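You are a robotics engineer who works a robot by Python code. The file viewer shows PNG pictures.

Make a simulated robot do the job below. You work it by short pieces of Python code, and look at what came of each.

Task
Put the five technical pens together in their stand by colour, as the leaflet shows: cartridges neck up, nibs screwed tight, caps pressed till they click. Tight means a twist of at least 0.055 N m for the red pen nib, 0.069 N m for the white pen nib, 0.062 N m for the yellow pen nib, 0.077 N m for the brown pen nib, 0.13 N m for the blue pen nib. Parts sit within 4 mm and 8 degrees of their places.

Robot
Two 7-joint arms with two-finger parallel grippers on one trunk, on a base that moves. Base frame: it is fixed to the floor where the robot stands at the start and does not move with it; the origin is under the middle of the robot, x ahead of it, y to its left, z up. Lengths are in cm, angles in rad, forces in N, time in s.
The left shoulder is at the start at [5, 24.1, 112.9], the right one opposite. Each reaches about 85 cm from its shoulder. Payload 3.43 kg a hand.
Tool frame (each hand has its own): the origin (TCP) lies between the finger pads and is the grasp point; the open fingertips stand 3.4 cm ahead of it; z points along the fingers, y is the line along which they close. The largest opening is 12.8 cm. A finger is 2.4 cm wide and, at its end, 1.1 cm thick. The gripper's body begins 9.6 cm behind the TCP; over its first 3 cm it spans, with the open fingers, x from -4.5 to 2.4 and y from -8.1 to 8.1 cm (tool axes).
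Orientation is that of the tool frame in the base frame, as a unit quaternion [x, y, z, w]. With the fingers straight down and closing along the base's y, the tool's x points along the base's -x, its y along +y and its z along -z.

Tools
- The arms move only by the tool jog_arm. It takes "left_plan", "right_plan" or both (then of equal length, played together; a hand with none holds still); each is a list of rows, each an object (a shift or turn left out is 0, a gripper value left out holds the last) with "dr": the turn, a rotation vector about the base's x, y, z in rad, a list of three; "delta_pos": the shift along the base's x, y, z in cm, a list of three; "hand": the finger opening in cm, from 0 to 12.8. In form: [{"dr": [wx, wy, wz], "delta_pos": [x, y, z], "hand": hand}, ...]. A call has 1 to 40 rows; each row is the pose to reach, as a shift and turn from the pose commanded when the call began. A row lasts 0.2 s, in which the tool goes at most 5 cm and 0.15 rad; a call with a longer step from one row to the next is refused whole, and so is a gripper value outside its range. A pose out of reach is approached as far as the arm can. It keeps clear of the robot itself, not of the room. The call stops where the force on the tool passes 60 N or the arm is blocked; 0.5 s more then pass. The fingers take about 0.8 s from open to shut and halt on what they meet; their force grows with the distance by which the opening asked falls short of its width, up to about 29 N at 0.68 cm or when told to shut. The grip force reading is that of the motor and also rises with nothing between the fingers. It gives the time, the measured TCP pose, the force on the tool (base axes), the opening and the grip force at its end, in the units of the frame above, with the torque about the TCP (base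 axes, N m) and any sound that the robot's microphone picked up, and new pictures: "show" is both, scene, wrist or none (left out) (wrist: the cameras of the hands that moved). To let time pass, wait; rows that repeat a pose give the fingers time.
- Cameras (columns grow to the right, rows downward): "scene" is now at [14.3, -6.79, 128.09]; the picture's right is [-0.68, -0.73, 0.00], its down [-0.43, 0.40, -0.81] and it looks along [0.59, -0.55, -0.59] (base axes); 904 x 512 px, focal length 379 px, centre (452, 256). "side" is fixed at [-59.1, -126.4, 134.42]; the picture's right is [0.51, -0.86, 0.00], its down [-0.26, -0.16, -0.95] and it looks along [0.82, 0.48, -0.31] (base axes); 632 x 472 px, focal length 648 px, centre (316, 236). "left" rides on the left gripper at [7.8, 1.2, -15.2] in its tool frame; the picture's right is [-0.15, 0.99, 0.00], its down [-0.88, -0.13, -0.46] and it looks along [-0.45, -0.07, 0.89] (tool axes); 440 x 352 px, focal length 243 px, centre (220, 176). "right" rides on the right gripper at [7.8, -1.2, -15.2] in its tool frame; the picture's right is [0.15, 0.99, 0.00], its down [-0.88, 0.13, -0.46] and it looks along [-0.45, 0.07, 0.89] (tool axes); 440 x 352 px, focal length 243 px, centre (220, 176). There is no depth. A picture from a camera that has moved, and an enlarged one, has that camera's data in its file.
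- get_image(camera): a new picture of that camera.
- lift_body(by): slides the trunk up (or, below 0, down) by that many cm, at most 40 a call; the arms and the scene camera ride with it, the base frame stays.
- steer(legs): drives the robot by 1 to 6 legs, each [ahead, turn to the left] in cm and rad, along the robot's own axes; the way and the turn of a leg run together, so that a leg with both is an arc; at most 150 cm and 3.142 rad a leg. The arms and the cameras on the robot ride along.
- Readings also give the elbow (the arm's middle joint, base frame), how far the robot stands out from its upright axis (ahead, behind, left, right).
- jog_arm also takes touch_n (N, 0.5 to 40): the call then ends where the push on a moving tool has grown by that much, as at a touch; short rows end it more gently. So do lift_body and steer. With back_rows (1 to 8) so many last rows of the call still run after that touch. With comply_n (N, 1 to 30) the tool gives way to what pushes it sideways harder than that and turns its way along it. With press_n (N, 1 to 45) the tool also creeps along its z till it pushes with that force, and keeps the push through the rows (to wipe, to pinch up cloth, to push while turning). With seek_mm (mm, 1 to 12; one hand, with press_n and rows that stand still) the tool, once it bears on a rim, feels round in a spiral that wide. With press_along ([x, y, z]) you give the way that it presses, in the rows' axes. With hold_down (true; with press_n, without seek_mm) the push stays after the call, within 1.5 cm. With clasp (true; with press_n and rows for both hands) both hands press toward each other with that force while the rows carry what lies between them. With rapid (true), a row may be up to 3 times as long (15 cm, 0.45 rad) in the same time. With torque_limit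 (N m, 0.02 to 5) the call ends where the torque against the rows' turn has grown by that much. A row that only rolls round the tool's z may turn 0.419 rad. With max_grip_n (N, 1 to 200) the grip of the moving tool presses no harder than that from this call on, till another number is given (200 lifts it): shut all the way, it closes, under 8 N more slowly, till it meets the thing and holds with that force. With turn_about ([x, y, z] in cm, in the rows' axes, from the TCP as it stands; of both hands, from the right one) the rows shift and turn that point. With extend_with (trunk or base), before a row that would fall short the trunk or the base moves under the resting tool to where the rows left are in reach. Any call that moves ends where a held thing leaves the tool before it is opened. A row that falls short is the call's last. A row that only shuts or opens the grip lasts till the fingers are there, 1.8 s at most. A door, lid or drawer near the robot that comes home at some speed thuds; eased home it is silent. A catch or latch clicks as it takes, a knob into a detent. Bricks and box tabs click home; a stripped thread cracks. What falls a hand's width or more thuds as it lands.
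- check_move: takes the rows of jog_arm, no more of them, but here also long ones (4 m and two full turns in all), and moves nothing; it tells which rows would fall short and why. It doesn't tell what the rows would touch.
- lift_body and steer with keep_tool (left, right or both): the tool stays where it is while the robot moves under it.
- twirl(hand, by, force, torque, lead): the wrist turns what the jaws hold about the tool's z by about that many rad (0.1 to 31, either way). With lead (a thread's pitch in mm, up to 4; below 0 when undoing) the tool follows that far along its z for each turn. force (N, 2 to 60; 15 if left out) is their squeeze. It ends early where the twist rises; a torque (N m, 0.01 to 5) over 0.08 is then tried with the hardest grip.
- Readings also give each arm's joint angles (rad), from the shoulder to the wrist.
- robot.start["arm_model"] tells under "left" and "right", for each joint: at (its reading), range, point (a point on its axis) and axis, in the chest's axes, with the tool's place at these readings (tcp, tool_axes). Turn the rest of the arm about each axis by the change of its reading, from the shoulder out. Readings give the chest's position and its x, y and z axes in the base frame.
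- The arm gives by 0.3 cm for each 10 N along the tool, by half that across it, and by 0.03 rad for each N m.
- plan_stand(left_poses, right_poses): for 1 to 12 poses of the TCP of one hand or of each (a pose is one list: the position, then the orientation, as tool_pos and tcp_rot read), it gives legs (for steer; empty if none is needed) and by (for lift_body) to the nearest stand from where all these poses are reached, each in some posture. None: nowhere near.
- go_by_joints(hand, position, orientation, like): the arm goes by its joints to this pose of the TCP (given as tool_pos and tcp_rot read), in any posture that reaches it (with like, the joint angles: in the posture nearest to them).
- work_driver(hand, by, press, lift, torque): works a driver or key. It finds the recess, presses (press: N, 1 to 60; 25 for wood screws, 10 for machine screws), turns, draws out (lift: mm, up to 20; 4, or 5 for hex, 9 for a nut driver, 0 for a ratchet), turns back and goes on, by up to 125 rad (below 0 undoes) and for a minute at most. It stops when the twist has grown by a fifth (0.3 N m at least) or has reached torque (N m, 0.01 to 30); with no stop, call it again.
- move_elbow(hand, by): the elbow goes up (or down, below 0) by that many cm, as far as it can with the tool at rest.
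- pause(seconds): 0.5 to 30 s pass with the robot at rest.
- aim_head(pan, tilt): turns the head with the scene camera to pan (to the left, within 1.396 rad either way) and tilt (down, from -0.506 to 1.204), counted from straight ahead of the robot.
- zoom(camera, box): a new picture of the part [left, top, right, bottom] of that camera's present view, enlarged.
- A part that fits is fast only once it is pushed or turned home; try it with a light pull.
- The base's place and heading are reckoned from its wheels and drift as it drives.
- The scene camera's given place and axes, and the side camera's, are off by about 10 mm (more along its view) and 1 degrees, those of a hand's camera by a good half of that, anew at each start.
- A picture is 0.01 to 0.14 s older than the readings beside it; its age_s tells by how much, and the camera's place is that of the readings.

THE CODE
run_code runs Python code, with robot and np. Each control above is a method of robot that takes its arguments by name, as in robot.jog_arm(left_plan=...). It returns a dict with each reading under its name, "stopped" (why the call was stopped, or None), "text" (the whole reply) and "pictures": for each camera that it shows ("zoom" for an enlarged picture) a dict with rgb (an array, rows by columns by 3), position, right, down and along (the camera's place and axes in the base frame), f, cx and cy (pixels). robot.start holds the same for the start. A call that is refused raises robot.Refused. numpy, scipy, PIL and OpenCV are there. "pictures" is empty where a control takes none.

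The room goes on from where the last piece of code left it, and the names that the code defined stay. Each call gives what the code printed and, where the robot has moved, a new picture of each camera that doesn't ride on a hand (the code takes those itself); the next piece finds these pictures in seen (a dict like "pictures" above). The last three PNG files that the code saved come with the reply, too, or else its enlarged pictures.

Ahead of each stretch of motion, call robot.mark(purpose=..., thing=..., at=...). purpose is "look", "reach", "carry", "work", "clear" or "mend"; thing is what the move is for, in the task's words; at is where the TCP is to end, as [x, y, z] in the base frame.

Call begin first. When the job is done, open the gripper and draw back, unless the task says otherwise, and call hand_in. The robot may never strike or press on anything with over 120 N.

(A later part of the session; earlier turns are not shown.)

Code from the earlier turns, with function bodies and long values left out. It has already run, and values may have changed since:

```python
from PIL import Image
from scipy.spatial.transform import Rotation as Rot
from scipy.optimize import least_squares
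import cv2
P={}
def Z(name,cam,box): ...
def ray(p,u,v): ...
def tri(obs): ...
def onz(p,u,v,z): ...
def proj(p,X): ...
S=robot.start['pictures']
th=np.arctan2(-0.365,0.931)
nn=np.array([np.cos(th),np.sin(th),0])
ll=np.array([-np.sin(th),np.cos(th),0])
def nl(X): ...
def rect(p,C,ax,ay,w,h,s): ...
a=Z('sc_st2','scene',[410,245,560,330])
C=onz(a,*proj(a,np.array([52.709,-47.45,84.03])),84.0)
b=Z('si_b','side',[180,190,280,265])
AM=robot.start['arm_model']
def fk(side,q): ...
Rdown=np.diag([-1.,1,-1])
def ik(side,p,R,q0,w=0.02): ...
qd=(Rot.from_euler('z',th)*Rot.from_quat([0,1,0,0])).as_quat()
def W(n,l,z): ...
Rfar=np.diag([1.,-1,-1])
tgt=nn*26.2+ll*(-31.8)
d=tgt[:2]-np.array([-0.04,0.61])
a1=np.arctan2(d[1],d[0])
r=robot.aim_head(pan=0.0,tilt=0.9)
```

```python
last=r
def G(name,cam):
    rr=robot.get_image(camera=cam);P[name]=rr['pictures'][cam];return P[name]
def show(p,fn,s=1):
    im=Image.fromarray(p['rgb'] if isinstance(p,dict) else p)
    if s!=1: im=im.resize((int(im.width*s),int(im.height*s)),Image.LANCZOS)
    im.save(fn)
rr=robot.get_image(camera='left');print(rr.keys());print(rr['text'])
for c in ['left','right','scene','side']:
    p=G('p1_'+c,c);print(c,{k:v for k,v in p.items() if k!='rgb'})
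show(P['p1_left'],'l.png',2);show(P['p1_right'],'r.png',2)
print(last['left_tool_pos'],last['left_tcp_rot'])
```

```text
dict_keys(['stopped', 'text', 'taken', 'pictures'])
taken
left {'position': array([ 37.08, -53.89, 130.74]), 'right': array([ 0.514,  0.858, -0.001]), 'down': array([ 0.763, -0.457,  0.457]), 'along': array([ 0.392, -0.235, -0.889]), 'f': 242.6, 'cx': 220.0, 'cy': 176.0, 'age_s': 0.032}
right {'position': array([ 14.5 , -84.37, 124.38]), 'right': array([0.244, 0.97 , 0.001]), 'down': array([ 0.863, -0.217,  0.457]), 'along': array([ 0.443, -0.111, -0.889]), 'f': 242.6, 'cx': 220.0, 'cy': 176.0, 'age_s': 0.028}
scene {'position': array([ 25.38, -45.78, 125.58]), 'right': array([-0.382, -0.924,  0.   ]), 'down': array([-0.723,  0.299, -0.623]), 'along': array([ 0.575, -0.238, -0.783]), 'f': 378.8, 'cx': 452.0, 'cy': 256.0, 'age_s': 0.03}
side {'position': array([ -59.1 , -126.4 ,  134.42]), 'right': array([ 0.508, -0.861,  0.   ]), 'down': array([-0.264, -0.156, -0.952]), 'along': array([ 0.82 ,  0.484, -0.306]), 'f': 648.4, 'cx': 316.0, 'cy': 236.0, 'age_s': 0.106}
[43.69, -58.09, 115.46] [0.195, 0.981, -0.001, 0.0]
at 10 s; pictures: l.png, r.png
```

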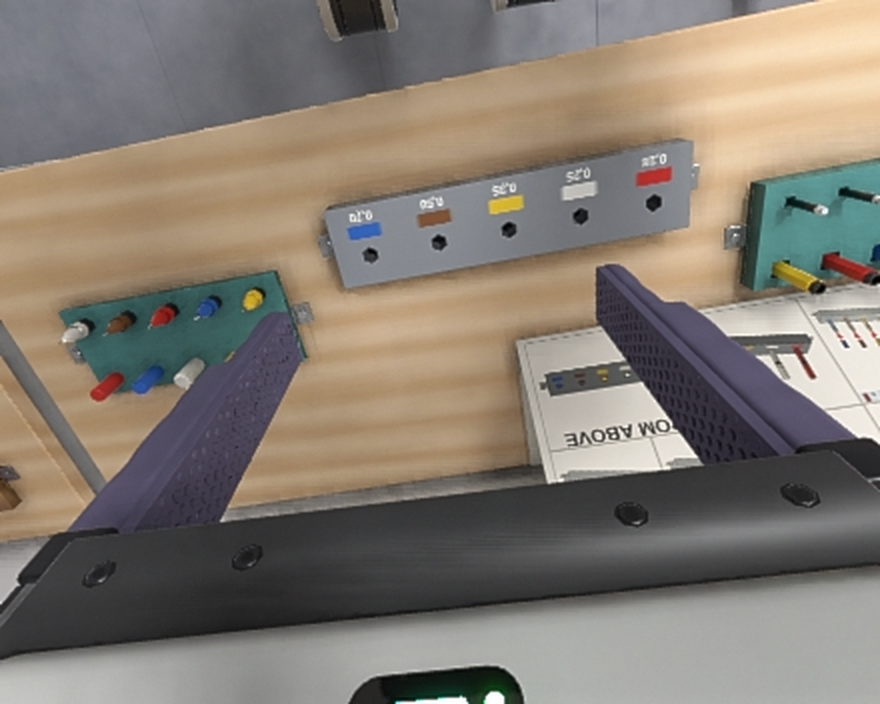

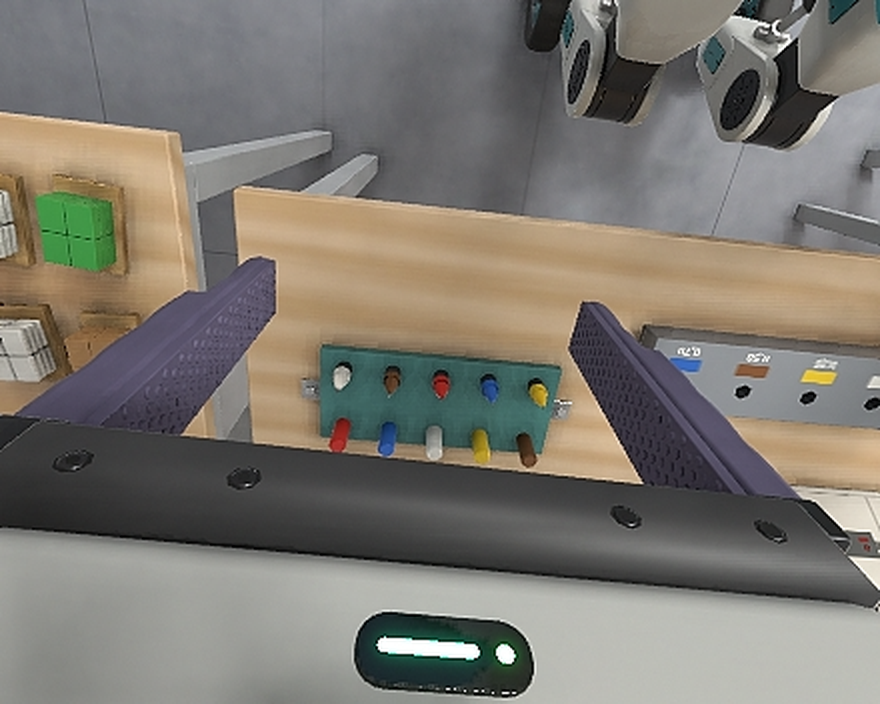

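```python
import time
SZ={'left':(440,352),'right':(440,352),'scene':(904,512),'side':(632,472)}
def mosaic(name,cam,k=4,region=None):
    w,h=SZ[cam];tw,thh=w/k,h/k
    out=np.zeros((h*k,w*k,3),np.uint8);p0=None;ps=[]
    for i in range(k):
        for j in range(k):
            box=[j*tw,i*thh,(j+1)*tw,(i+1)*thh]
            if region is not None and (box[2]<=region[0] or box[0]>=region[2] or box[3]<=region[1] or box[1]>=region[3]): continue
            p=robot.zoom(camera=cam,box=box)['pictures']['zoom']
            assert p['rgb'].shape[:2]==(h,w),p['rgb'].shape
            assert abs(p['cx']+j*w-w*k/2)<0.6 and abs(p['cy']+i*h-h*k/2)<0.6,(p['cx'],p['cy'],i,j)
            out[i*h:(i+1)*h,j*w:(j+1)*w]=p['rgb'];p0=p;ps.append(p['position'])
    q=dict(p0);q['rgb']=out;q['cx']=w*k/2;q['cy']=h*k/2;q['cam']=cam;q['rd']={a:b for a,b in last.items() if a not in('pictures','text')}
    P[name]=q;return q
t=time.time()
p=mosaic('L1','left',4);print(time.time()-t,{k:v for k,v in p.items() if k not in('rgb','rd')})
show(p,'l.png')
```

```text
3.992802858352661 {'position': array([ 37.08, -53.89, 130.74]), 'right': array([ 0.514,  0.858, -0.001]), 'down': array([ 0.763, -0.457,  0.457]), 'along': array([ 0.392, -0.235, -0.889]), 'f': 970.3, 'cx': 880.0, 'cy': 704.0, 'age_s': 0.032, 'cam': 'left'}
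at 10 s; pictures: l.png
```

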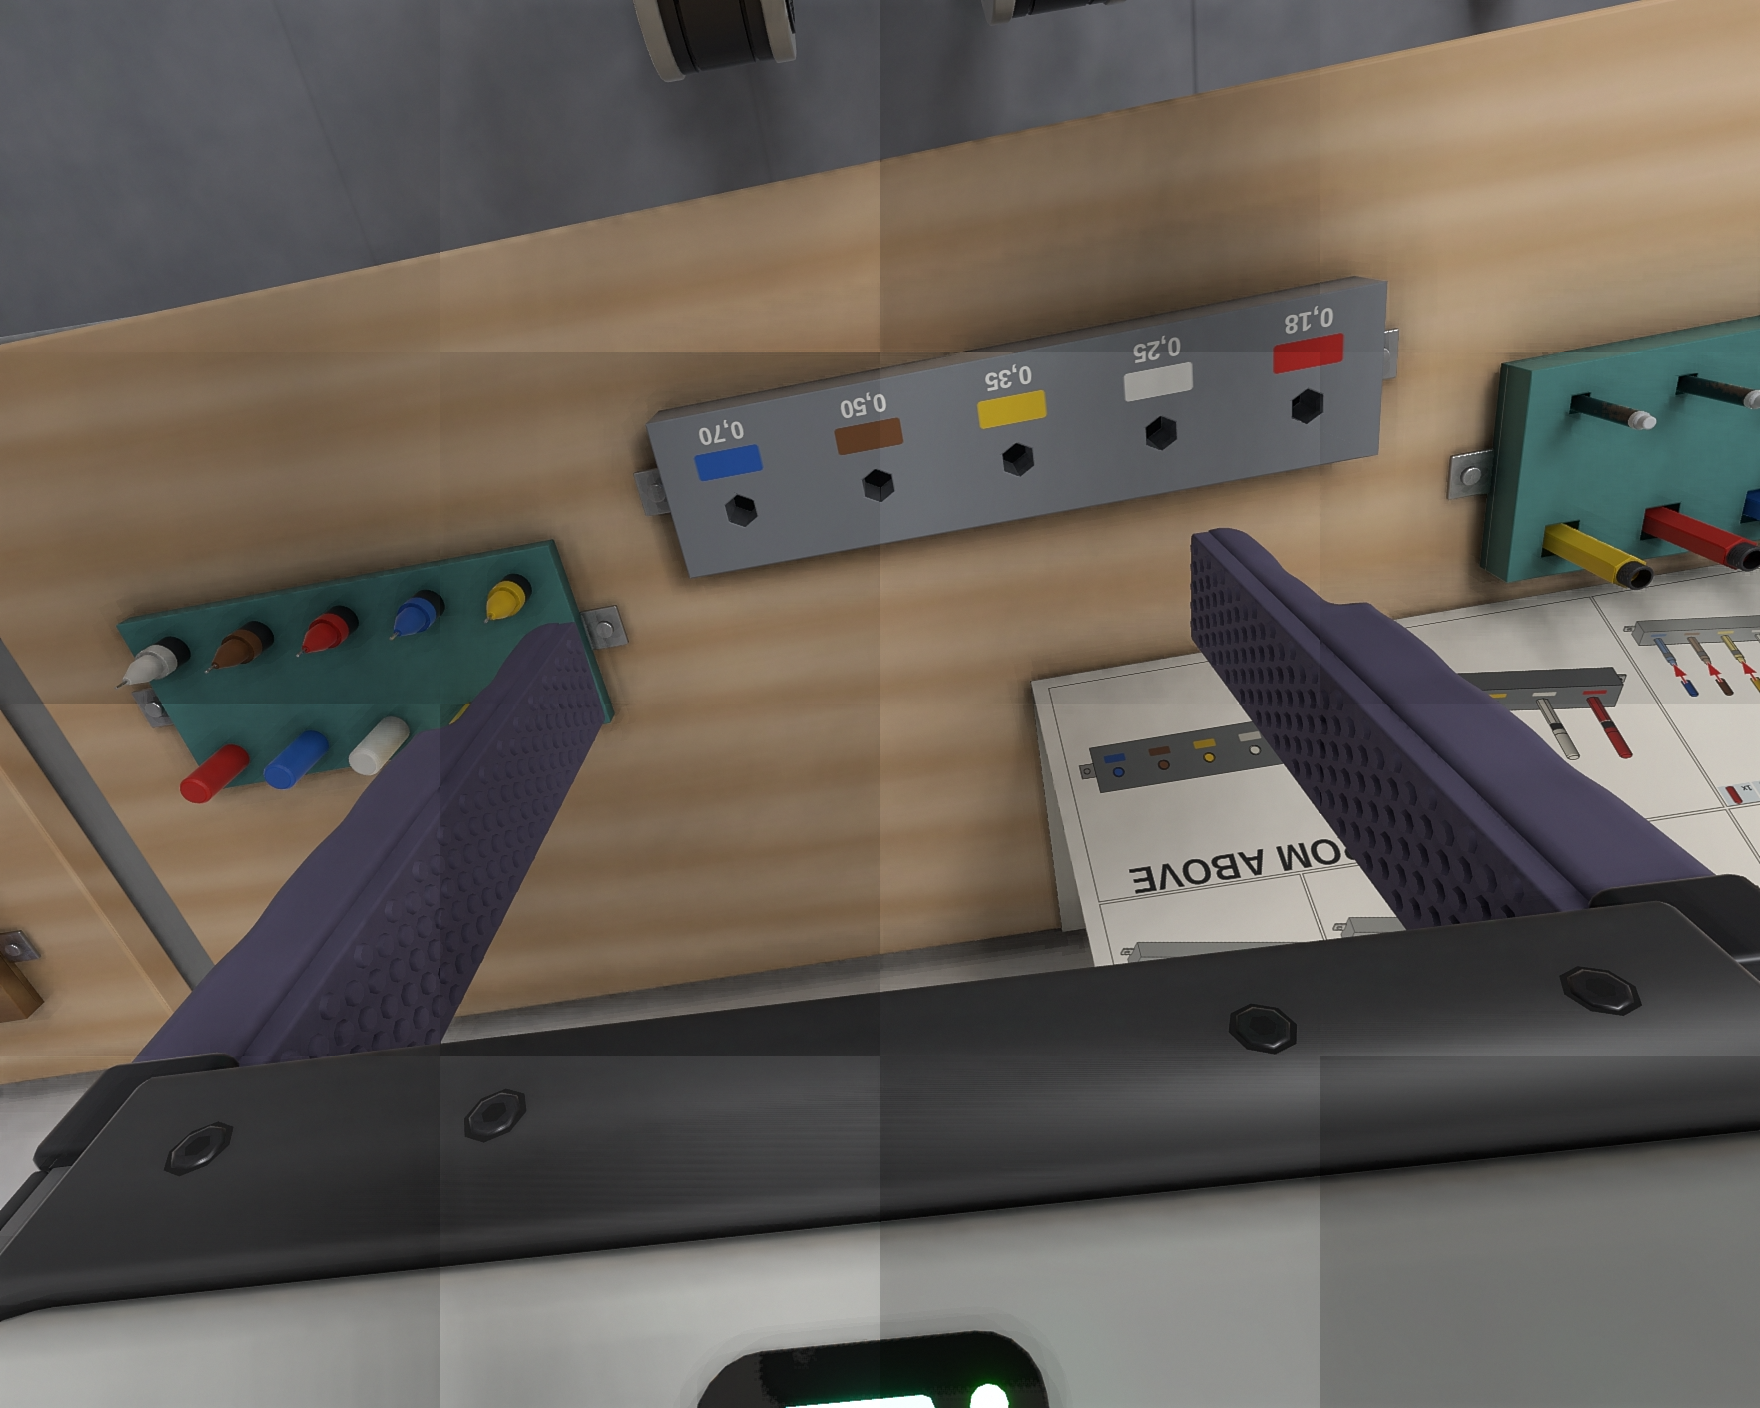

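```python
p=mosaic('R1','right',4);show(p,'r.png')
p=mosaic('S1','scene',4,region=[0,0,904,380]);show(p['rgb'][800:1500,100:1900],'s1.png');show(p['rgb'][800:1500,1800:3400],'s2.png')
p=mosaic('D1','side',4,region=[160,0,630,400])
```

```text
at 10 s; pictures: r.png, s1.png, s2.png
```

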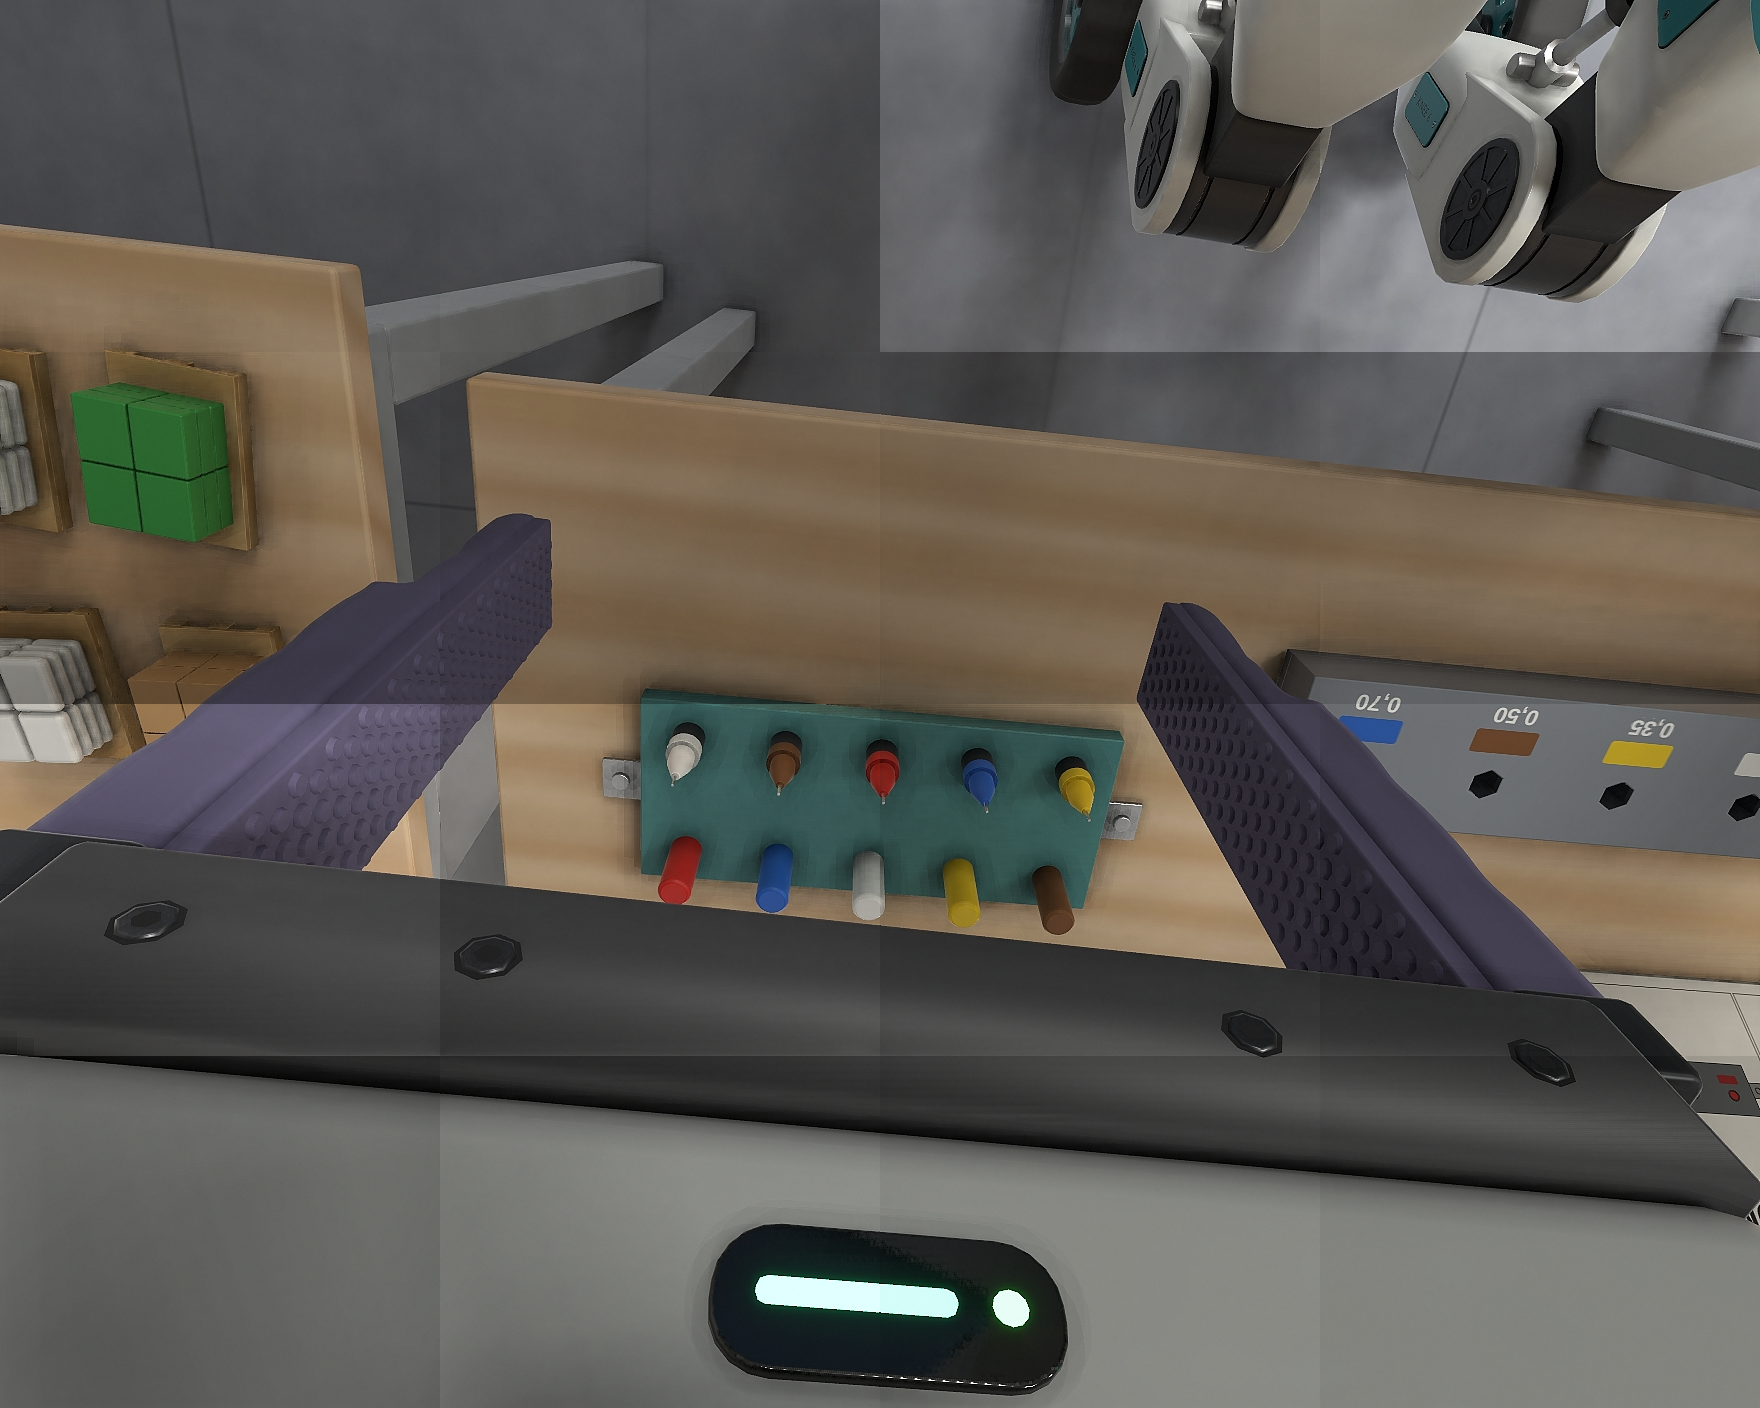

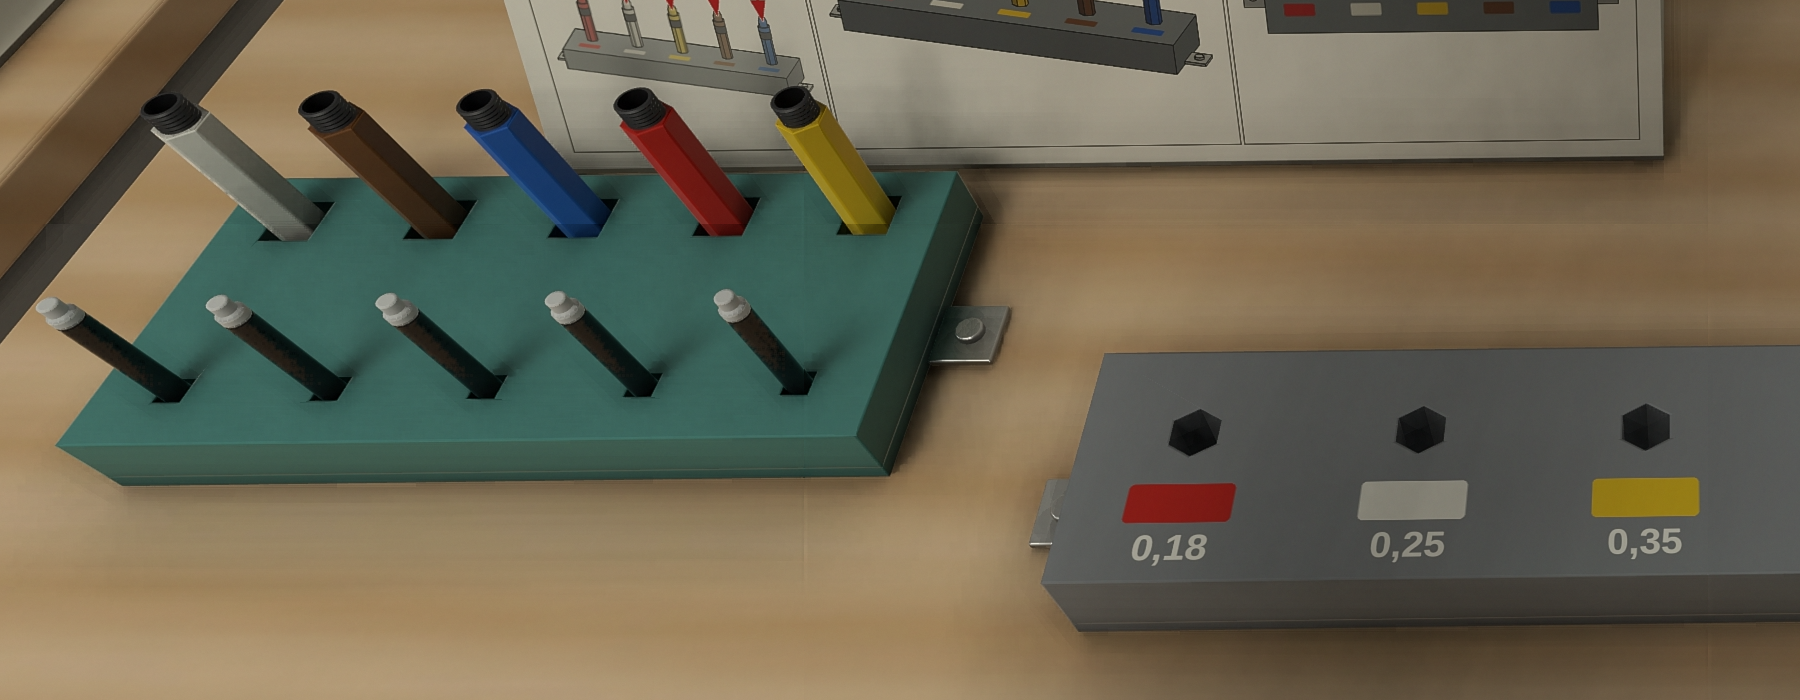

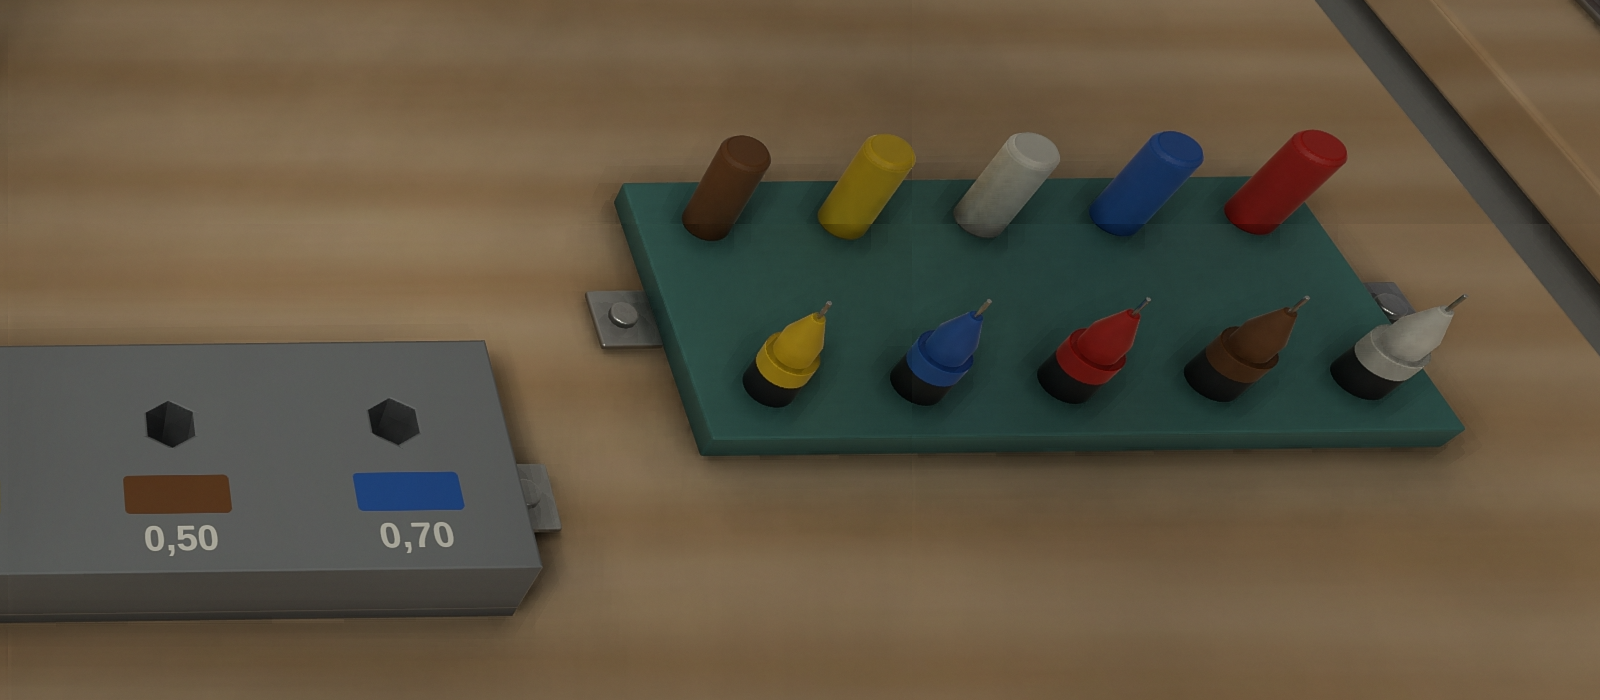

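```python
from scipy.ndimage import map_coordinates,gaussian_filter
from scipy.optimize import minimize
OBS={}   # view -> {point:(u,v,sigma)}
def ob(view,d,off=(0,0),sig=1.2):
    OBS.setdefault(view,{}).update({k:(v[0]+off[0],v[1]+off[1],sig) for k,v in d.items()})
ob('L1',dict(H0=(1307,405.5),H1=(1161,432.5),H2=(1018,459),H3=(878,485),H4=(741,510.5),Lb0=(1308,353.5),Lb1=(1158.5,381.5),Lb2=(1012,409.5),Lb3=(869,436.5),Lb4=(728.5,463),
  sNL=(1387,282),sFL=(1378,454),sNR=(647,424),sFR=(691,577),t1NR=(1532,368),t1FR=(1507,581),B4=(1638,575),K4=(1649,422),
  N0=(486,620),N1=(391,637),N2=(298,655),N3=(207,671),N4=(119,686),C4=(197,788),C3=(280,774),C2=(367,760)))
ob('R1',dict(H3=(1486,784),H2=(1616.5,795.5),Lb3=(1504,742.5),Lb2=(1638,754.5),sNR=(1315,677),N0=(1089,820),N1=(987,811),N2=(883,802),N3=(778,793),N4=(672,785),
  C4=(675,890),C3=(771.5,899),C2=(868,907),C1=(964,914),C0=(1058,922),t2NL=(1123,741),t2FL=(1084,908),t2NR=(641,699),t2FR=(642,873)))
ob('S1',dict(H0=(1195,432.5),H1=(1421,429.5),H2=(1645.5,427),Lb0=(1179,503),Lb1=(1412.5,500),Lb2=(1645.5,497),sFL=(1104,353),sNL=(1041,584),t1NR=(856,436),t1FR=(957,171),t1NL=(56,446),
  B0=(163,106),B1=(320,103),B2=(478,101),B3=(635,99),B4=(791,98),K0=(48,304),K1=(217,302),K2=(387,300),K3=(556,298),K4=(725,297)),off=(100,800))
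ob('S1',dict(H3=(170.5,424),H4=(394,422),Lb3=(177.5,494),Lb4=(408.5,491),sFR=(485,341),sNR=(542,568),t2FL=(624,183),t2NL=(712,440),t2NR=(1465,428),
  N0=(829,303),N1=(989,301),N2=(1148,299),N3=(1307,298),N4=(1465,296),C0=(746,153),C1=(891,152),C2=(1036,150),C3=(1179,149),C4=(1323,147)),off=(1800,800))
P['D0a']=dict(P['si_st'],cam='side');P['D0b']=dict(P['si_t2'],cam='side')
ob('D0a',dict(H0=(266,232),H1=(324,258),H2=(386,287),H3=(452,318),H4=(524,352),sNL=(179,234),sNR=(497,392),sFR=(601,358),sFL=(273,210),B0=(136,45),B1=(168,57),B2=(200,70),B3=(234,83),B4=(269,96),K0=(62,75),K1=(92,86),K2=(124,99),K3=(157,112),K4=(192,128),t1NR=(190,203),t1FR=(313,173),t1NL=(30,127)))
ob('D0b',dict(N0=(95,102),N1=(171,135),N2=(251,170),N3=(336,208),N4=(428,247),C0=(194,82),C1=(269,113),C2=(349,145),C3=(435,180),C4=(527,217),t2NL=(29,189),t2NR=(438,387),t2FR=(593,308)))
FOB=[('L1','left',1,1,(1192,534)),('L1','left',-1,1,(1192,637)),('L1','left',1,-1,(575,625)),('L1','left',-1,-1,(603,724)),
     ('R1','right',1,-1,(551,520)),('R1','right',-1,-1,(551,626)),('R1','right',1,1,(1165,603)),('R1','right',-1,1,(1137,698))]
def toolpose(rd,side):
    return np.array(rd[side+'_tool_pos'],float),Rot.from_quat(rd[side+'_tcp_rot']).as_matrix()
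def camR(p):
    M=np.c_[p['right'],p['down'],p['along']];u,_,vt=np.linalg.svd(M);return u@vt
for v,s in (('L1','left'),('R1','right')):
    t,R=toolpose(P[v]['rd'],s);print(R.T@(P[v]['position']-t),R.T@camR(P[v]))
    for f in FOB:
        if f[0]==v: print(f[2:],proj(P[v],t+R@np.array([1.2*f[2],6.4*f[3],3.4])))
print(repr(P['L1']['right']*1000),last['left_tcp_rot'])
a=robot.zoom(camera='side',box=[320,170,440,260])
a=robot.zoom(camera='scene',box=[360,70,460,135])
a=robot.zoom(camera='left',box=[280,115,355,175])
```

```text
[  7.708   1.323 -15.286] [[-0.147 -0.88  -0.451]
 [ 0.989 -0.131 -0.066]
 [-0.001 -0.456  0.89 ]]
(1, 1, (1192, 534)) [1180.75   529.226]
(-1, 1, (1192, 637)) [1181.52  639.45]
(1, -1, (575, 625)) [556.1   617.614]
(-1, -1, (603, 724)) [588.826 718.902]
[  7.768  -1.235 -15.23 ] [[ 0.145 -0.88  -0.452]
 [ 0.989  0.129  0.067]
 [-0.001 -0.457  0.889]]
(1, -1, (551, 520)) [572.575 532.032]
(-1, -1, (551, 626)) [572.321 642.308]
(1, 1, (1165, 603)) [1198.577  619.299]
(-1, 1, (1137, 698)) [1166.2    720.608]
array([513.8, 857.9,  -1. ]) [0.195, 0.981, -0.001, 0.0]
at 10 s; pictures: 087_zoom.png, 088_zoom.png, 089_zoom.png
```

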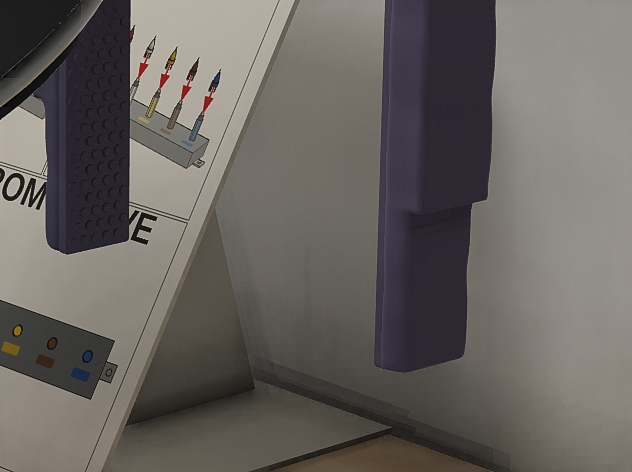

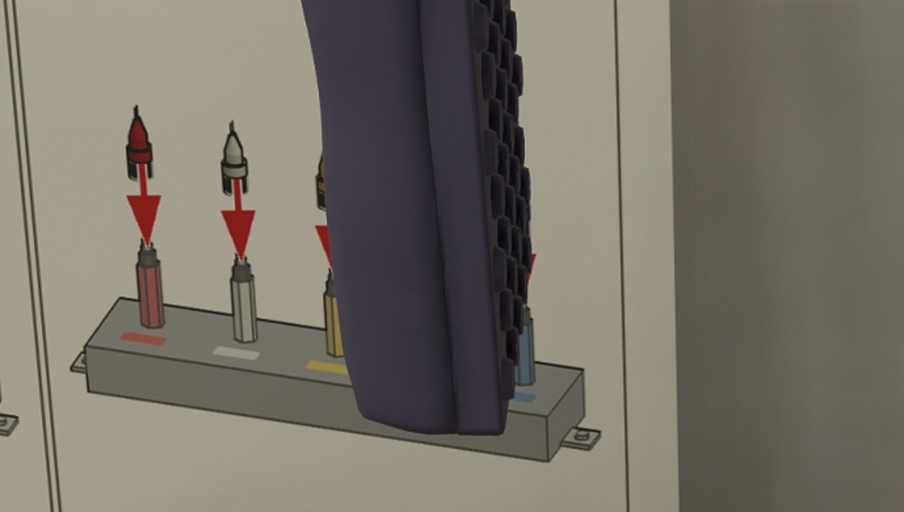

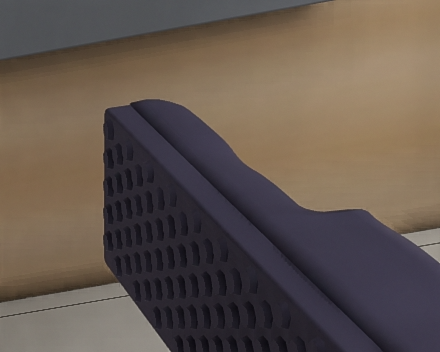

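```python
NOM={'left':(np.array([7.75,1.25,-15.25]),None),'right':(np.array([7.75,-1.25,-15.25]),None)}
def _o(M):
    u,_,vt=np.linalg.svd(M);return u@vt
NOM['left']=(NOM['left'][0],_o(np.array([[-0.147,-0.8808,-0.450],[0.989,-0.1305,-0.0667],[0,-0.455,0.8905]])))
NOM['right']=(NOM['right'][0],_o(np.array([[0.147,-0.8808,-0.450],[0.989,0.1305,0.0667],[0,-0.455,0.8905]])))
rv=lambda w:Rot.from_rotvec(w).as_matrix()
PT={};CAL={c:np.zeros(6) for c in SZ};VW={};EX=dict(fa=1.15,fb=0.05,fz=3.4)
ST=np.array([50.,-54,84,th,7.0,2.5])
FXO=[]  # fingertips seen in the fixed cameras: (view,side,sx,sy,(u,v))
def stand_pts(S):
    n=np.array([np.cos(S[3]),np.sin(S[3]),0]);l=np.array([-n[1],n[0],0]);d={}
    for i in range(5):
        d['H%d'%i]=S[:3]+l*S[4]*(2-i);d['Lb%d'%i]=d['H%d'%i]-n*S[5]
    return d
def base_tool(v):
    p=P[v];c=p['cam'];t,R=toolpose(p['rd'],c)
    R2=camR(p)@NOM[c][1].T;Rm=_o(R+R2)
    t2=p['position']-Rm@NOM[c][0]
    return (t+t2)/2,Rm
def view_pose(v,cal,dv):
    p=P[v];c=p['cam']
    if c in('left','right'):
        if 'bt' not in p:p['bt']=base_tool(v)
        t,R=p['bt'];t=t+dv[:3];R=rv(dv[3:])@R
        return t+R@(NOM[c][0]+cal[:3]),R@NOM[c][1]@rv(cal[3:])
    if 'cR' not in p:p['cR']=camR(p)
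    R=p['cR']
    if c=='side':dv=dv*0
    return p['position']+R@cal[:3]+dv[:3],rv(dv[3:])@R@rv(cal[3:])
def cal_pic(v):
    p=P[v] if isinstance(v,str) else v
    if not isinstance(v,str): P['_']=v;v='_';VW.pop('_',None)
    t,R=view_pose(v,CAL[p['cam']],VW.get(v,np.zeros(6)))
    q=dict(p);q.update(position=t,right=R[:,0],down=R[:,1],along=R[:,2]);return q
LEVEL=[['B%d'%i for i in range(5)],['K%d'%i for i in range(5)],['N%d'%i for i in range(5)],['C%d'%i for i in range(5)],['t1NR','t1FR','t1NL'],['t2NL','t2NR','t2FL','t2FR']]
def BA(verbose=True):
    global ST
    views=list(OBS);sp=stand_pts(ST)
    cnt={}
    for v in views:
        for k in OBS[v]:cnt.setdefault(k,[]).append(v)
    names=[k for k in cnt if k not in sp and len(cnt[k])>=2]
    for k in names:
        if k not in PT:PT[k]=tri([(cal_pic(v),*OBS[v][k][:2]) for v in cnt[k]])[0]
    cams=list(SZ)
    x0=np.r_[np.concatenate([CAL[c] for c in cams]),ST,EX['fa'],EX['fb'],EX['fz'],np.concatenate([VW.get(v,np.zeros(6)) for v in views]),np.concatenate([PT[k] for k in names])]
    pri={'left':(.6,.01),'right':(.6,.01),'scene':(1.2,.017),'side':(4,.04)}
    def unpack(x):
        cal={c:x[6*i:6*i+6] for i,c in enumerate(cams)};S=x[24:30];F=x[30:33]
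        dv={v:x[33+6*i:39+6*i] for i,v in enumerate(views)};o=33+6*len(views)
        pts=stand_pts(S);pts.update({k:x[o+3*i:o+3*i+3] for i,k in enumerate(names)})
        return cal,S,F,dv,pts
    def res(x,rep=None):
        cal,S,F,dv,pts=unpack(x);out=[];vp={}
        for v in views:
            t,R=vp[v]=view_pose(v,cal[P[v]['cam']],dv[v]);p=P[v]
            ks=[k for k in OBS[v] if k in pts]
            if ks:
                X=(np.array([pts[k] for k in ks])-t)@R;O=np.array([OBS[v][k] for k in ks])
                e=X[:,:2]/X[:,2:]*p['f']+[p['cx'],p['cy']]-O[:,:2]
                out.append((e/O[:,2:]).ravel())
                if rep is not None:rep[v]=dict(zip(ks,e))
            out.append(dv[v]/np.r_[[.03]*3,[.0008]*3])
        for v,s,sx,sy,uv in FOB:
            p=P[v];w=p['rd'][s+'_gripper_width']
            X=np.array([sx*F[0],sy*(w/2+F[1]),F[2]])
            if p['cam']==s: X=(X-NOM[s][0]-cal[s][:3])@(NOM[s][1]@rv(cal[s][3:]))
            else:
                tt,RR=toolpose(p['rd'],s);X=(tt+RR@X-vp[v][0])@vp[v][1]
            e=X[:2]/X[2]*p['f']+[p['cx'],p['cy']]-uv
            out.append(e/(2.0*p['f']/970 if p['cam']==s else 3))
            if rep is not None:rep.setdefault('F'+v,{})[(s,sx,sy)]=e
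        for c in cams:out.append(cal[c]/np.r_[[pri[c][0]]*3,[pri[c][1]]*3])
        out.append((F-[1.15,.05,3.4])/[.06,.08,.05])
        for g in LEVEL:
            z=np.array([pts[k][2] for k in g if k in pts])
            if len(z)>1:out.append((z-z.mean())/.02)
        out.append(np.array([(pts[k][2]-S[2])/.02 for k in('sNL','sFL','sNR','sFR') if k in pts]))
        return np.concatenate(out)
    s=least_squares(res,x0,loss='soft_l1',f_scale=2,x_scale='jac',max_nfev=40)
    cal,S,F,dv,pts=unpack(s.x);CAL.update(cal);ST=S;EX.update(fa=F[0],fb=F[1],fz=F[2]);VW.update(dv);PT.update(pts)
    rep={};res(s.x,rep)
    cov=np.linalg.inv(s.jac.T@s.jac);sd=np.sqrt(np.diag(cov))
    if verbose:
        for i,c in enumerate(cams):print(c,cal[c][:3],cal[c][3:]*1000,'sd',sd[6*i:6*i+3],sd[6*i+3:6*i+6]*1000)
        print('stand',S,'sd',sd[24:30],'F',F)
        for v in rep:
            e=np.array(list(rep[v].values()));k=list(rep[v])[np.argmax(np.linalg.norm(e,axis=1))]
            print(v,len(e),'rms %.2f'%np.sqrt((e**2).mean()),'worst',k,rep[v][k],dv[v][:3] if v in dv else '',dv[v][3:]*1000 if v in dv else '')
    return rep
rep=BA()
def loc(X):
    n=np.array([np.cos(ST[3]),np.sin(ST[3]),0]);l=np.array([-n[1],n[0],0]);d=np.array(X)-ST[:3]
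    return np.array([d@n,d@l,X[2]])
for k in sorted(PT):print(k,PT[k],loc(PT[k]))
```

```text
left [ 0.285 -0.279 -0.191] [-7.294  5.298  6.297] sd [0.134 0.059 0.215] [4.927 2.386 2.371]
right [-0.288  0.587 -0.695] [10.611  1.136 11.702] sd [0.124 0.066 0.223] [4.936 2.826 2.164]
scene [ 0.175 -0.242  2.251] [ -1.558  -6.029 -14.847] sd [0.098 0.201 0.23 ] [4.931 2.312 2.145]
side [-0.486  0.679  0.51 ] [-5.388  0.517  8.844] sd [0.404 0.49  0.41 ] [3.351 3.231 3.741]
stand [ 50.087 -53.899  83.043  -0.36    7.      2.431] sd [0.169 0.104 0.261 0.003 0.028 0.022] F [1.154 0.028 3.403]
L1 26 rms 0.65 worst C2 [-1.714  0.501] [-0.001 -0.     0.004] [-0.07  -0.043  0.166]
R1 19 rms 0.60 worst t2FL [-1.406 -0.168] [-0.     0.    -0.003] [ 0.068  0.061 -0.186]
S1 40 rms 0.44 worst B4 [0.237 1.646] [ 0.001 -0.    -0.001] [-0.007  0.006  0.032]
D0a 22 rms 0.58 worst K0 [ 0.228 -1.595] [0. 0. 0.] [ 0. -0. -0.]
D0b 13 rms 0.80 worst t2NR [ 1.831 -1.296] [ 0. -0. -0.] [-0.  0.  0.]
FL1 4 rms 1.52 worst ('left', -1, -1) [ 1.51  -3.289]  
FR1 4 rms 0.81 worst ('right', 1, -1) [-1.036  1.187]  
B0 [ 75.478 -13.034  88.238] [ 9.36  47.191 88.238]
B1 [ 73.818 -17.65   88.237] [ 9.433 42.286 88.237]
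B2 [ 72.073 -22.318  88.236] [ 9.445 37.303 88.236]
B3 [ 70.344 -26.972  88.236] [ 9.467 32.338 88.236]
B4 [ 68.51  -31.622  88.24 ] [ 9.389 27.34  88.24 ]
C0 [ 49.264 -82.949  84.798] [  9.467 -27.477  84.798]
C1 [ 47.469 -87.616  84.801] [  9.432 -32.476  84.801]
C2 [ 45.713 -92.296  84.806] [  9.438 -37.475  84.806]
C3 [ 43.935 -96.979  84.805] [  9.424 -42.484  84.805]
C4 [  42.168 -101.655   84.807] [  9.419 -47.483  84.807]
H0 [ 55.022 -40.797  83.043] [ 0.    14.001 83.043]
H1 [ 52.554 -47.348  83.043] [ 0.     7.    83.043]
H2 [ 50.087 -53.899  83.043] [ 0.     0.    83.043]
H3 [ 47.62  -60.45   83.043] [-0.    -7.    83.043]
H4 [ 45.153 -67.001  83.043] [ -0.    -14.001  83.043]
K0 [ 69.068 -10.507  87.045] [ 2.471 47.297 87.045]
K1 [ 67.336 -15.133  87.047] [ 2.48  42.358 87.047]
K2 [ 65.587 -19.803  87.048] [ 2.489 37.371 87.048]
K3 [ 63.841 -24.459  87.05 ] [ 2.496 32.398 87.05 ]
K4 [ 62.054 -29.127  87.047] [ 2.469 27.4   87.047]
Lb0 [ 52.747 -39.94   83.043] [-2.431 14.001 83.043]
Lb1 [ 50.28  -46.491  83.043] [-2.431  7.    83.043]
Lb2 [ 47.813 -53.042  83.043] [-2.431  0.    83.043]
Lb3 [ 45.346 -59.594  83.043] [-2.431 -7.    83.043]
Lb4 [ 42.879 -66.145  83.043] [ -2.431 -14.001  83.043]
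N0 [ 42.738 -80.489  85.663] [  2.493 -27.474  85.663]
N1 [ 40.968 -85.188  85.663] [  2.493 -32.495  85.663]
N2 [ 39.214 -89.884  85.661] [  2.505 -37.508  85.661]
N3 [ 37.425 -94.557  85.658] [  2.479 -42.512  85.658]
N4 [ 35.678 -99.228  85.659] [  2.489 -47.499  85.659]
sFL [ 59.046 -38.587  83.044] [ 2.988 17.486 83.044]
sFR [ 46.718 -71.323  83.037] [  2.988 -17.494  83.037]
sNL [ 51.597 -35.802  83.042] [-4.965 17.468 83.042]
sNR [ 39.27  -68.482  83.042] [ -4.984 -17.459  83.042]
t1FR [ 69.588 -34.591  82.262] [11.445 24.942 82.262]
t1NL [68.065 -7.491 82.265] [ 0.469 49.766 82.265]
t1NR [ 59.295 -30.738  82.264] [ 0.454 24.92  82.264]
t2FL [ 51.98  -81.363  80.798] [ 11.45  -25.035  80.798]
t2FR [  43.146 -104.702   80.789] [ 11.408 -49.99   80.789]
t2NL [ 41.761 -77.516  80.787] [  0.531 -25.036  80.787]
t2NR [  32.986 -100.893   80.797] [  0.557 -50.006  80.797]
at 10 s; pictures: none, as the robot has not moved
```

```python
def frame():
    n=np.array([np.cos(ST[3]),np.sin(ST[3]),0]);return n,np.array([-n[1],n[0],0])
def wl(n_,l_,z):
    n,l=frame();X=ST[:3]+n*n_+l*l_;X[2]=z;return X
def Rtool(yaw):   # fingers down, tool x at yaw from the stand's "ahead"
    return Rot.from_euler('z',ST[3]+yaw).as_matrix()@np.diag([1.,-1,-1])
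def cur(side): return toolpose(last,side)
def curve(pts,rad):
    pts=[np.array(p,float) for p in pts];out=[pts[0]]
    for i in range(1,len(pts)-1):
        a,b,c=pts[i-1],pts[i],pts[i+1];r_=rad[i-1] if hasattr(rad,'__len__') else rad
        r1,r2=r_ if hasattr(r_,'__len__') else (r_,r_)
        la,lc=np.linalg.norm(a-b),np.linalg.norm(c-b)
        r1=min(r1,la*(0.5 if i>1 else 1));r2=min(r2,lc*(0.5 if i<len(pts)-2 else 1))
        p0=b+(a-b)/la*r1;p2=b+(c-b)/lc*r2
        for t in np.linspace(0,1,15):out.append((1-t)**2*p0+2*t*(1-t)*b+t*t*p2)
    out.append(pts[-1]);out=np.array(out)
    s=np.r_[0,np.cumsum(np.linalg.norm(np.diff(out,axis=0),axis=1)+1e-9)]
    return out,s
def ease(t,a=0.3):
    # trapezoid speed
    t=np.asarray(t,float);v=1/(1-a)
    return np.where(t<a,v*t*t/(2*a),np.where(t>1-a,1-v*(1-t)**2/(2*a),v*(t-a/2)))
def rows_to(side,pts,R=None,rvec=None,hand=None,hand_at=(0,1),rad=4,vmax=3.6,wmax=0.14,rot_at=(0,1),nmin=2,start=None,n=None):
    t0,R0=cur(side) if start is None else start
    C,s=curve([t0]+list(pts),rad)
    w=np.zeros(3) if R is None else Rot.from_matrix(R@R0.T).as_rotvec()
    if rvec is not None:  # prefer this sense of a large turn
        if w@rvec<0:w=w-2*np.pi*w/np.linalg.norm(w)
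    N=nmin if n is None else n
    while True:
        f=ease(np.arange(1,N+1)/N,0.3 if N<14 else 4/N)
        X=np.c_[[np.interp(f*s[-1],s,C[:,i]) for i in range(3)]].T-t0
        g=np.clip((f-rot_at[0])/(rot_at[1]-rot_at[0]),0,1)
        if n is not None or (np.linalg.norm(np.diff(np.r_[[np.zeros(3)],X],axis=0),axis=1).max()<=vmax and np.diff(np.r_[0,g]).max()*np.linalg.norm(w)<=wmax):break
        N+=1
    rows=[dict(delta_pos=[round(float(a),4) for a in X[i]],dr=[round(float(a),5) for a in w*g[i]]) for i in range(N)]
    if hand is not None:
        for i in range(N):
            if f[i]>=hand_at[0]:rows[i]['hand']=float(hand)
    return rows
LOG=[]
def brief(r,side):
    t,R=toolpose(r,side);e=Rot.from_matrix(R@Rtool(0).T).as_rotvec()
    print('t=%.1f'%r['time'],'stop:',r['stopped'],'| loc',loc(t),'rot',e,'F',r[side+'_wrist_force'],'M',r[side+'_moment'],'w',r[side+'_gripper_width'],'g',r[side+'_gripper_force'],'q',np.round(r[side+'_joint angles'],2),'chestz',r['chest position'][2])
    known=('time','left_','right_','trunk travel','robot x','stands out','chest ','head pan')
    ex=[l for l in r['text'].split('\n') if not l.startswith(known)]
    if ex:print('   ',ex)
def jog(side,rows,**kw):
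    global last
    r=robot.jog_arm(**{side+'_plan':rows},**kw);last=r;LOG.append(r);brief(r,side);return r
tg=PT['B3'].copy();tg[2]=95.0
t0,_=cur('left')
mid=tg.copy();mid[2]=103
rows=rows_to('left',[mid,tg],R=Rtool(0),rvec=np.array([0,0,1]),hand=3.4,hand_at=(0.25,1),rad=[(12,6)],wmax=0.148)
print(len(rows),rows[-1]);print(robot.check_move(left_plan=rows)['text'])
```

```text
26 {'delta_pos': [26.6537, 31.118, -20.46], 'dr': [0.00057, 0.00312, 3.17388], 'hand': 3.4}
every row is in reach
at 10 s; pictures: scene, side
```

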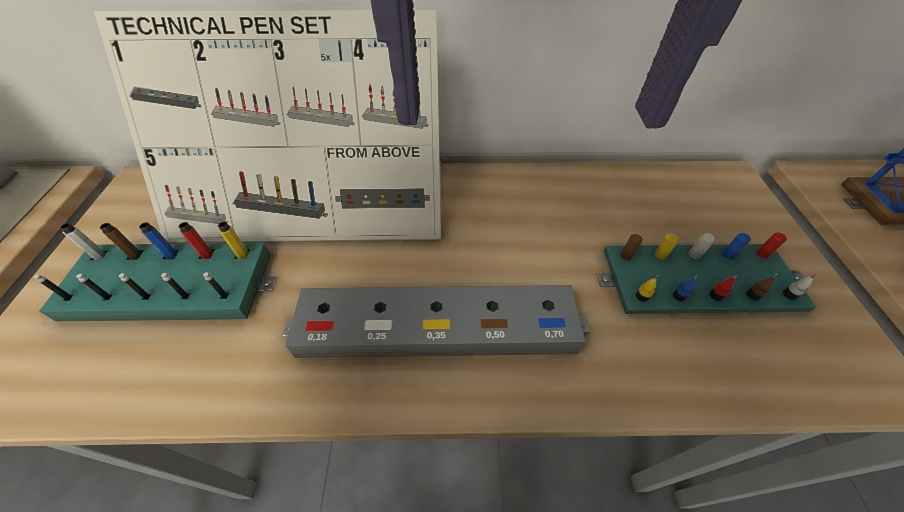

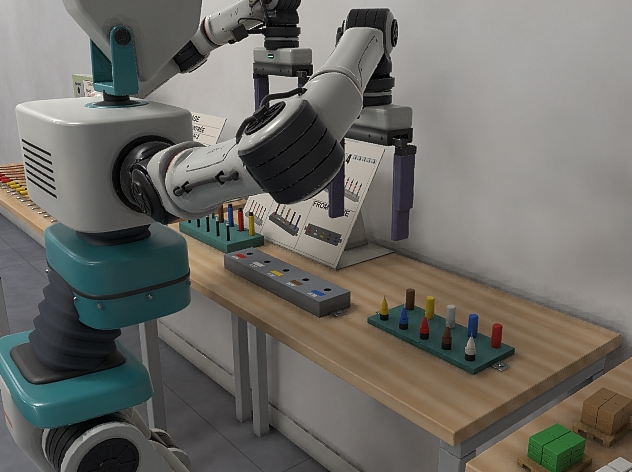

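```python
robot.mark(purpose='reach',thing='red pen barrel',at=[float(a) for a in (*tg[:2],87.9)])
r=jog('left',rows)
p=mosaic('L2','left',4);show(p,'l.png')
```

```text
t=15.0 stop: None | loc [ 9.336 32.419 95.01 ] rot [-0.004 -0.001 -0.004] F [0.1, 0.8, 0.1] M [0.0, 0.0, 0.0] w 3.43 g 0.1 q [ 2.1   0.92 -2.16  1.55 -1.25  1.43  0.55] chestz 112.89
    ["left joints allow a turn about the tool's z of: [3.491, -2.443]"]
at 15 s; pictures: scene, side, l.png
```

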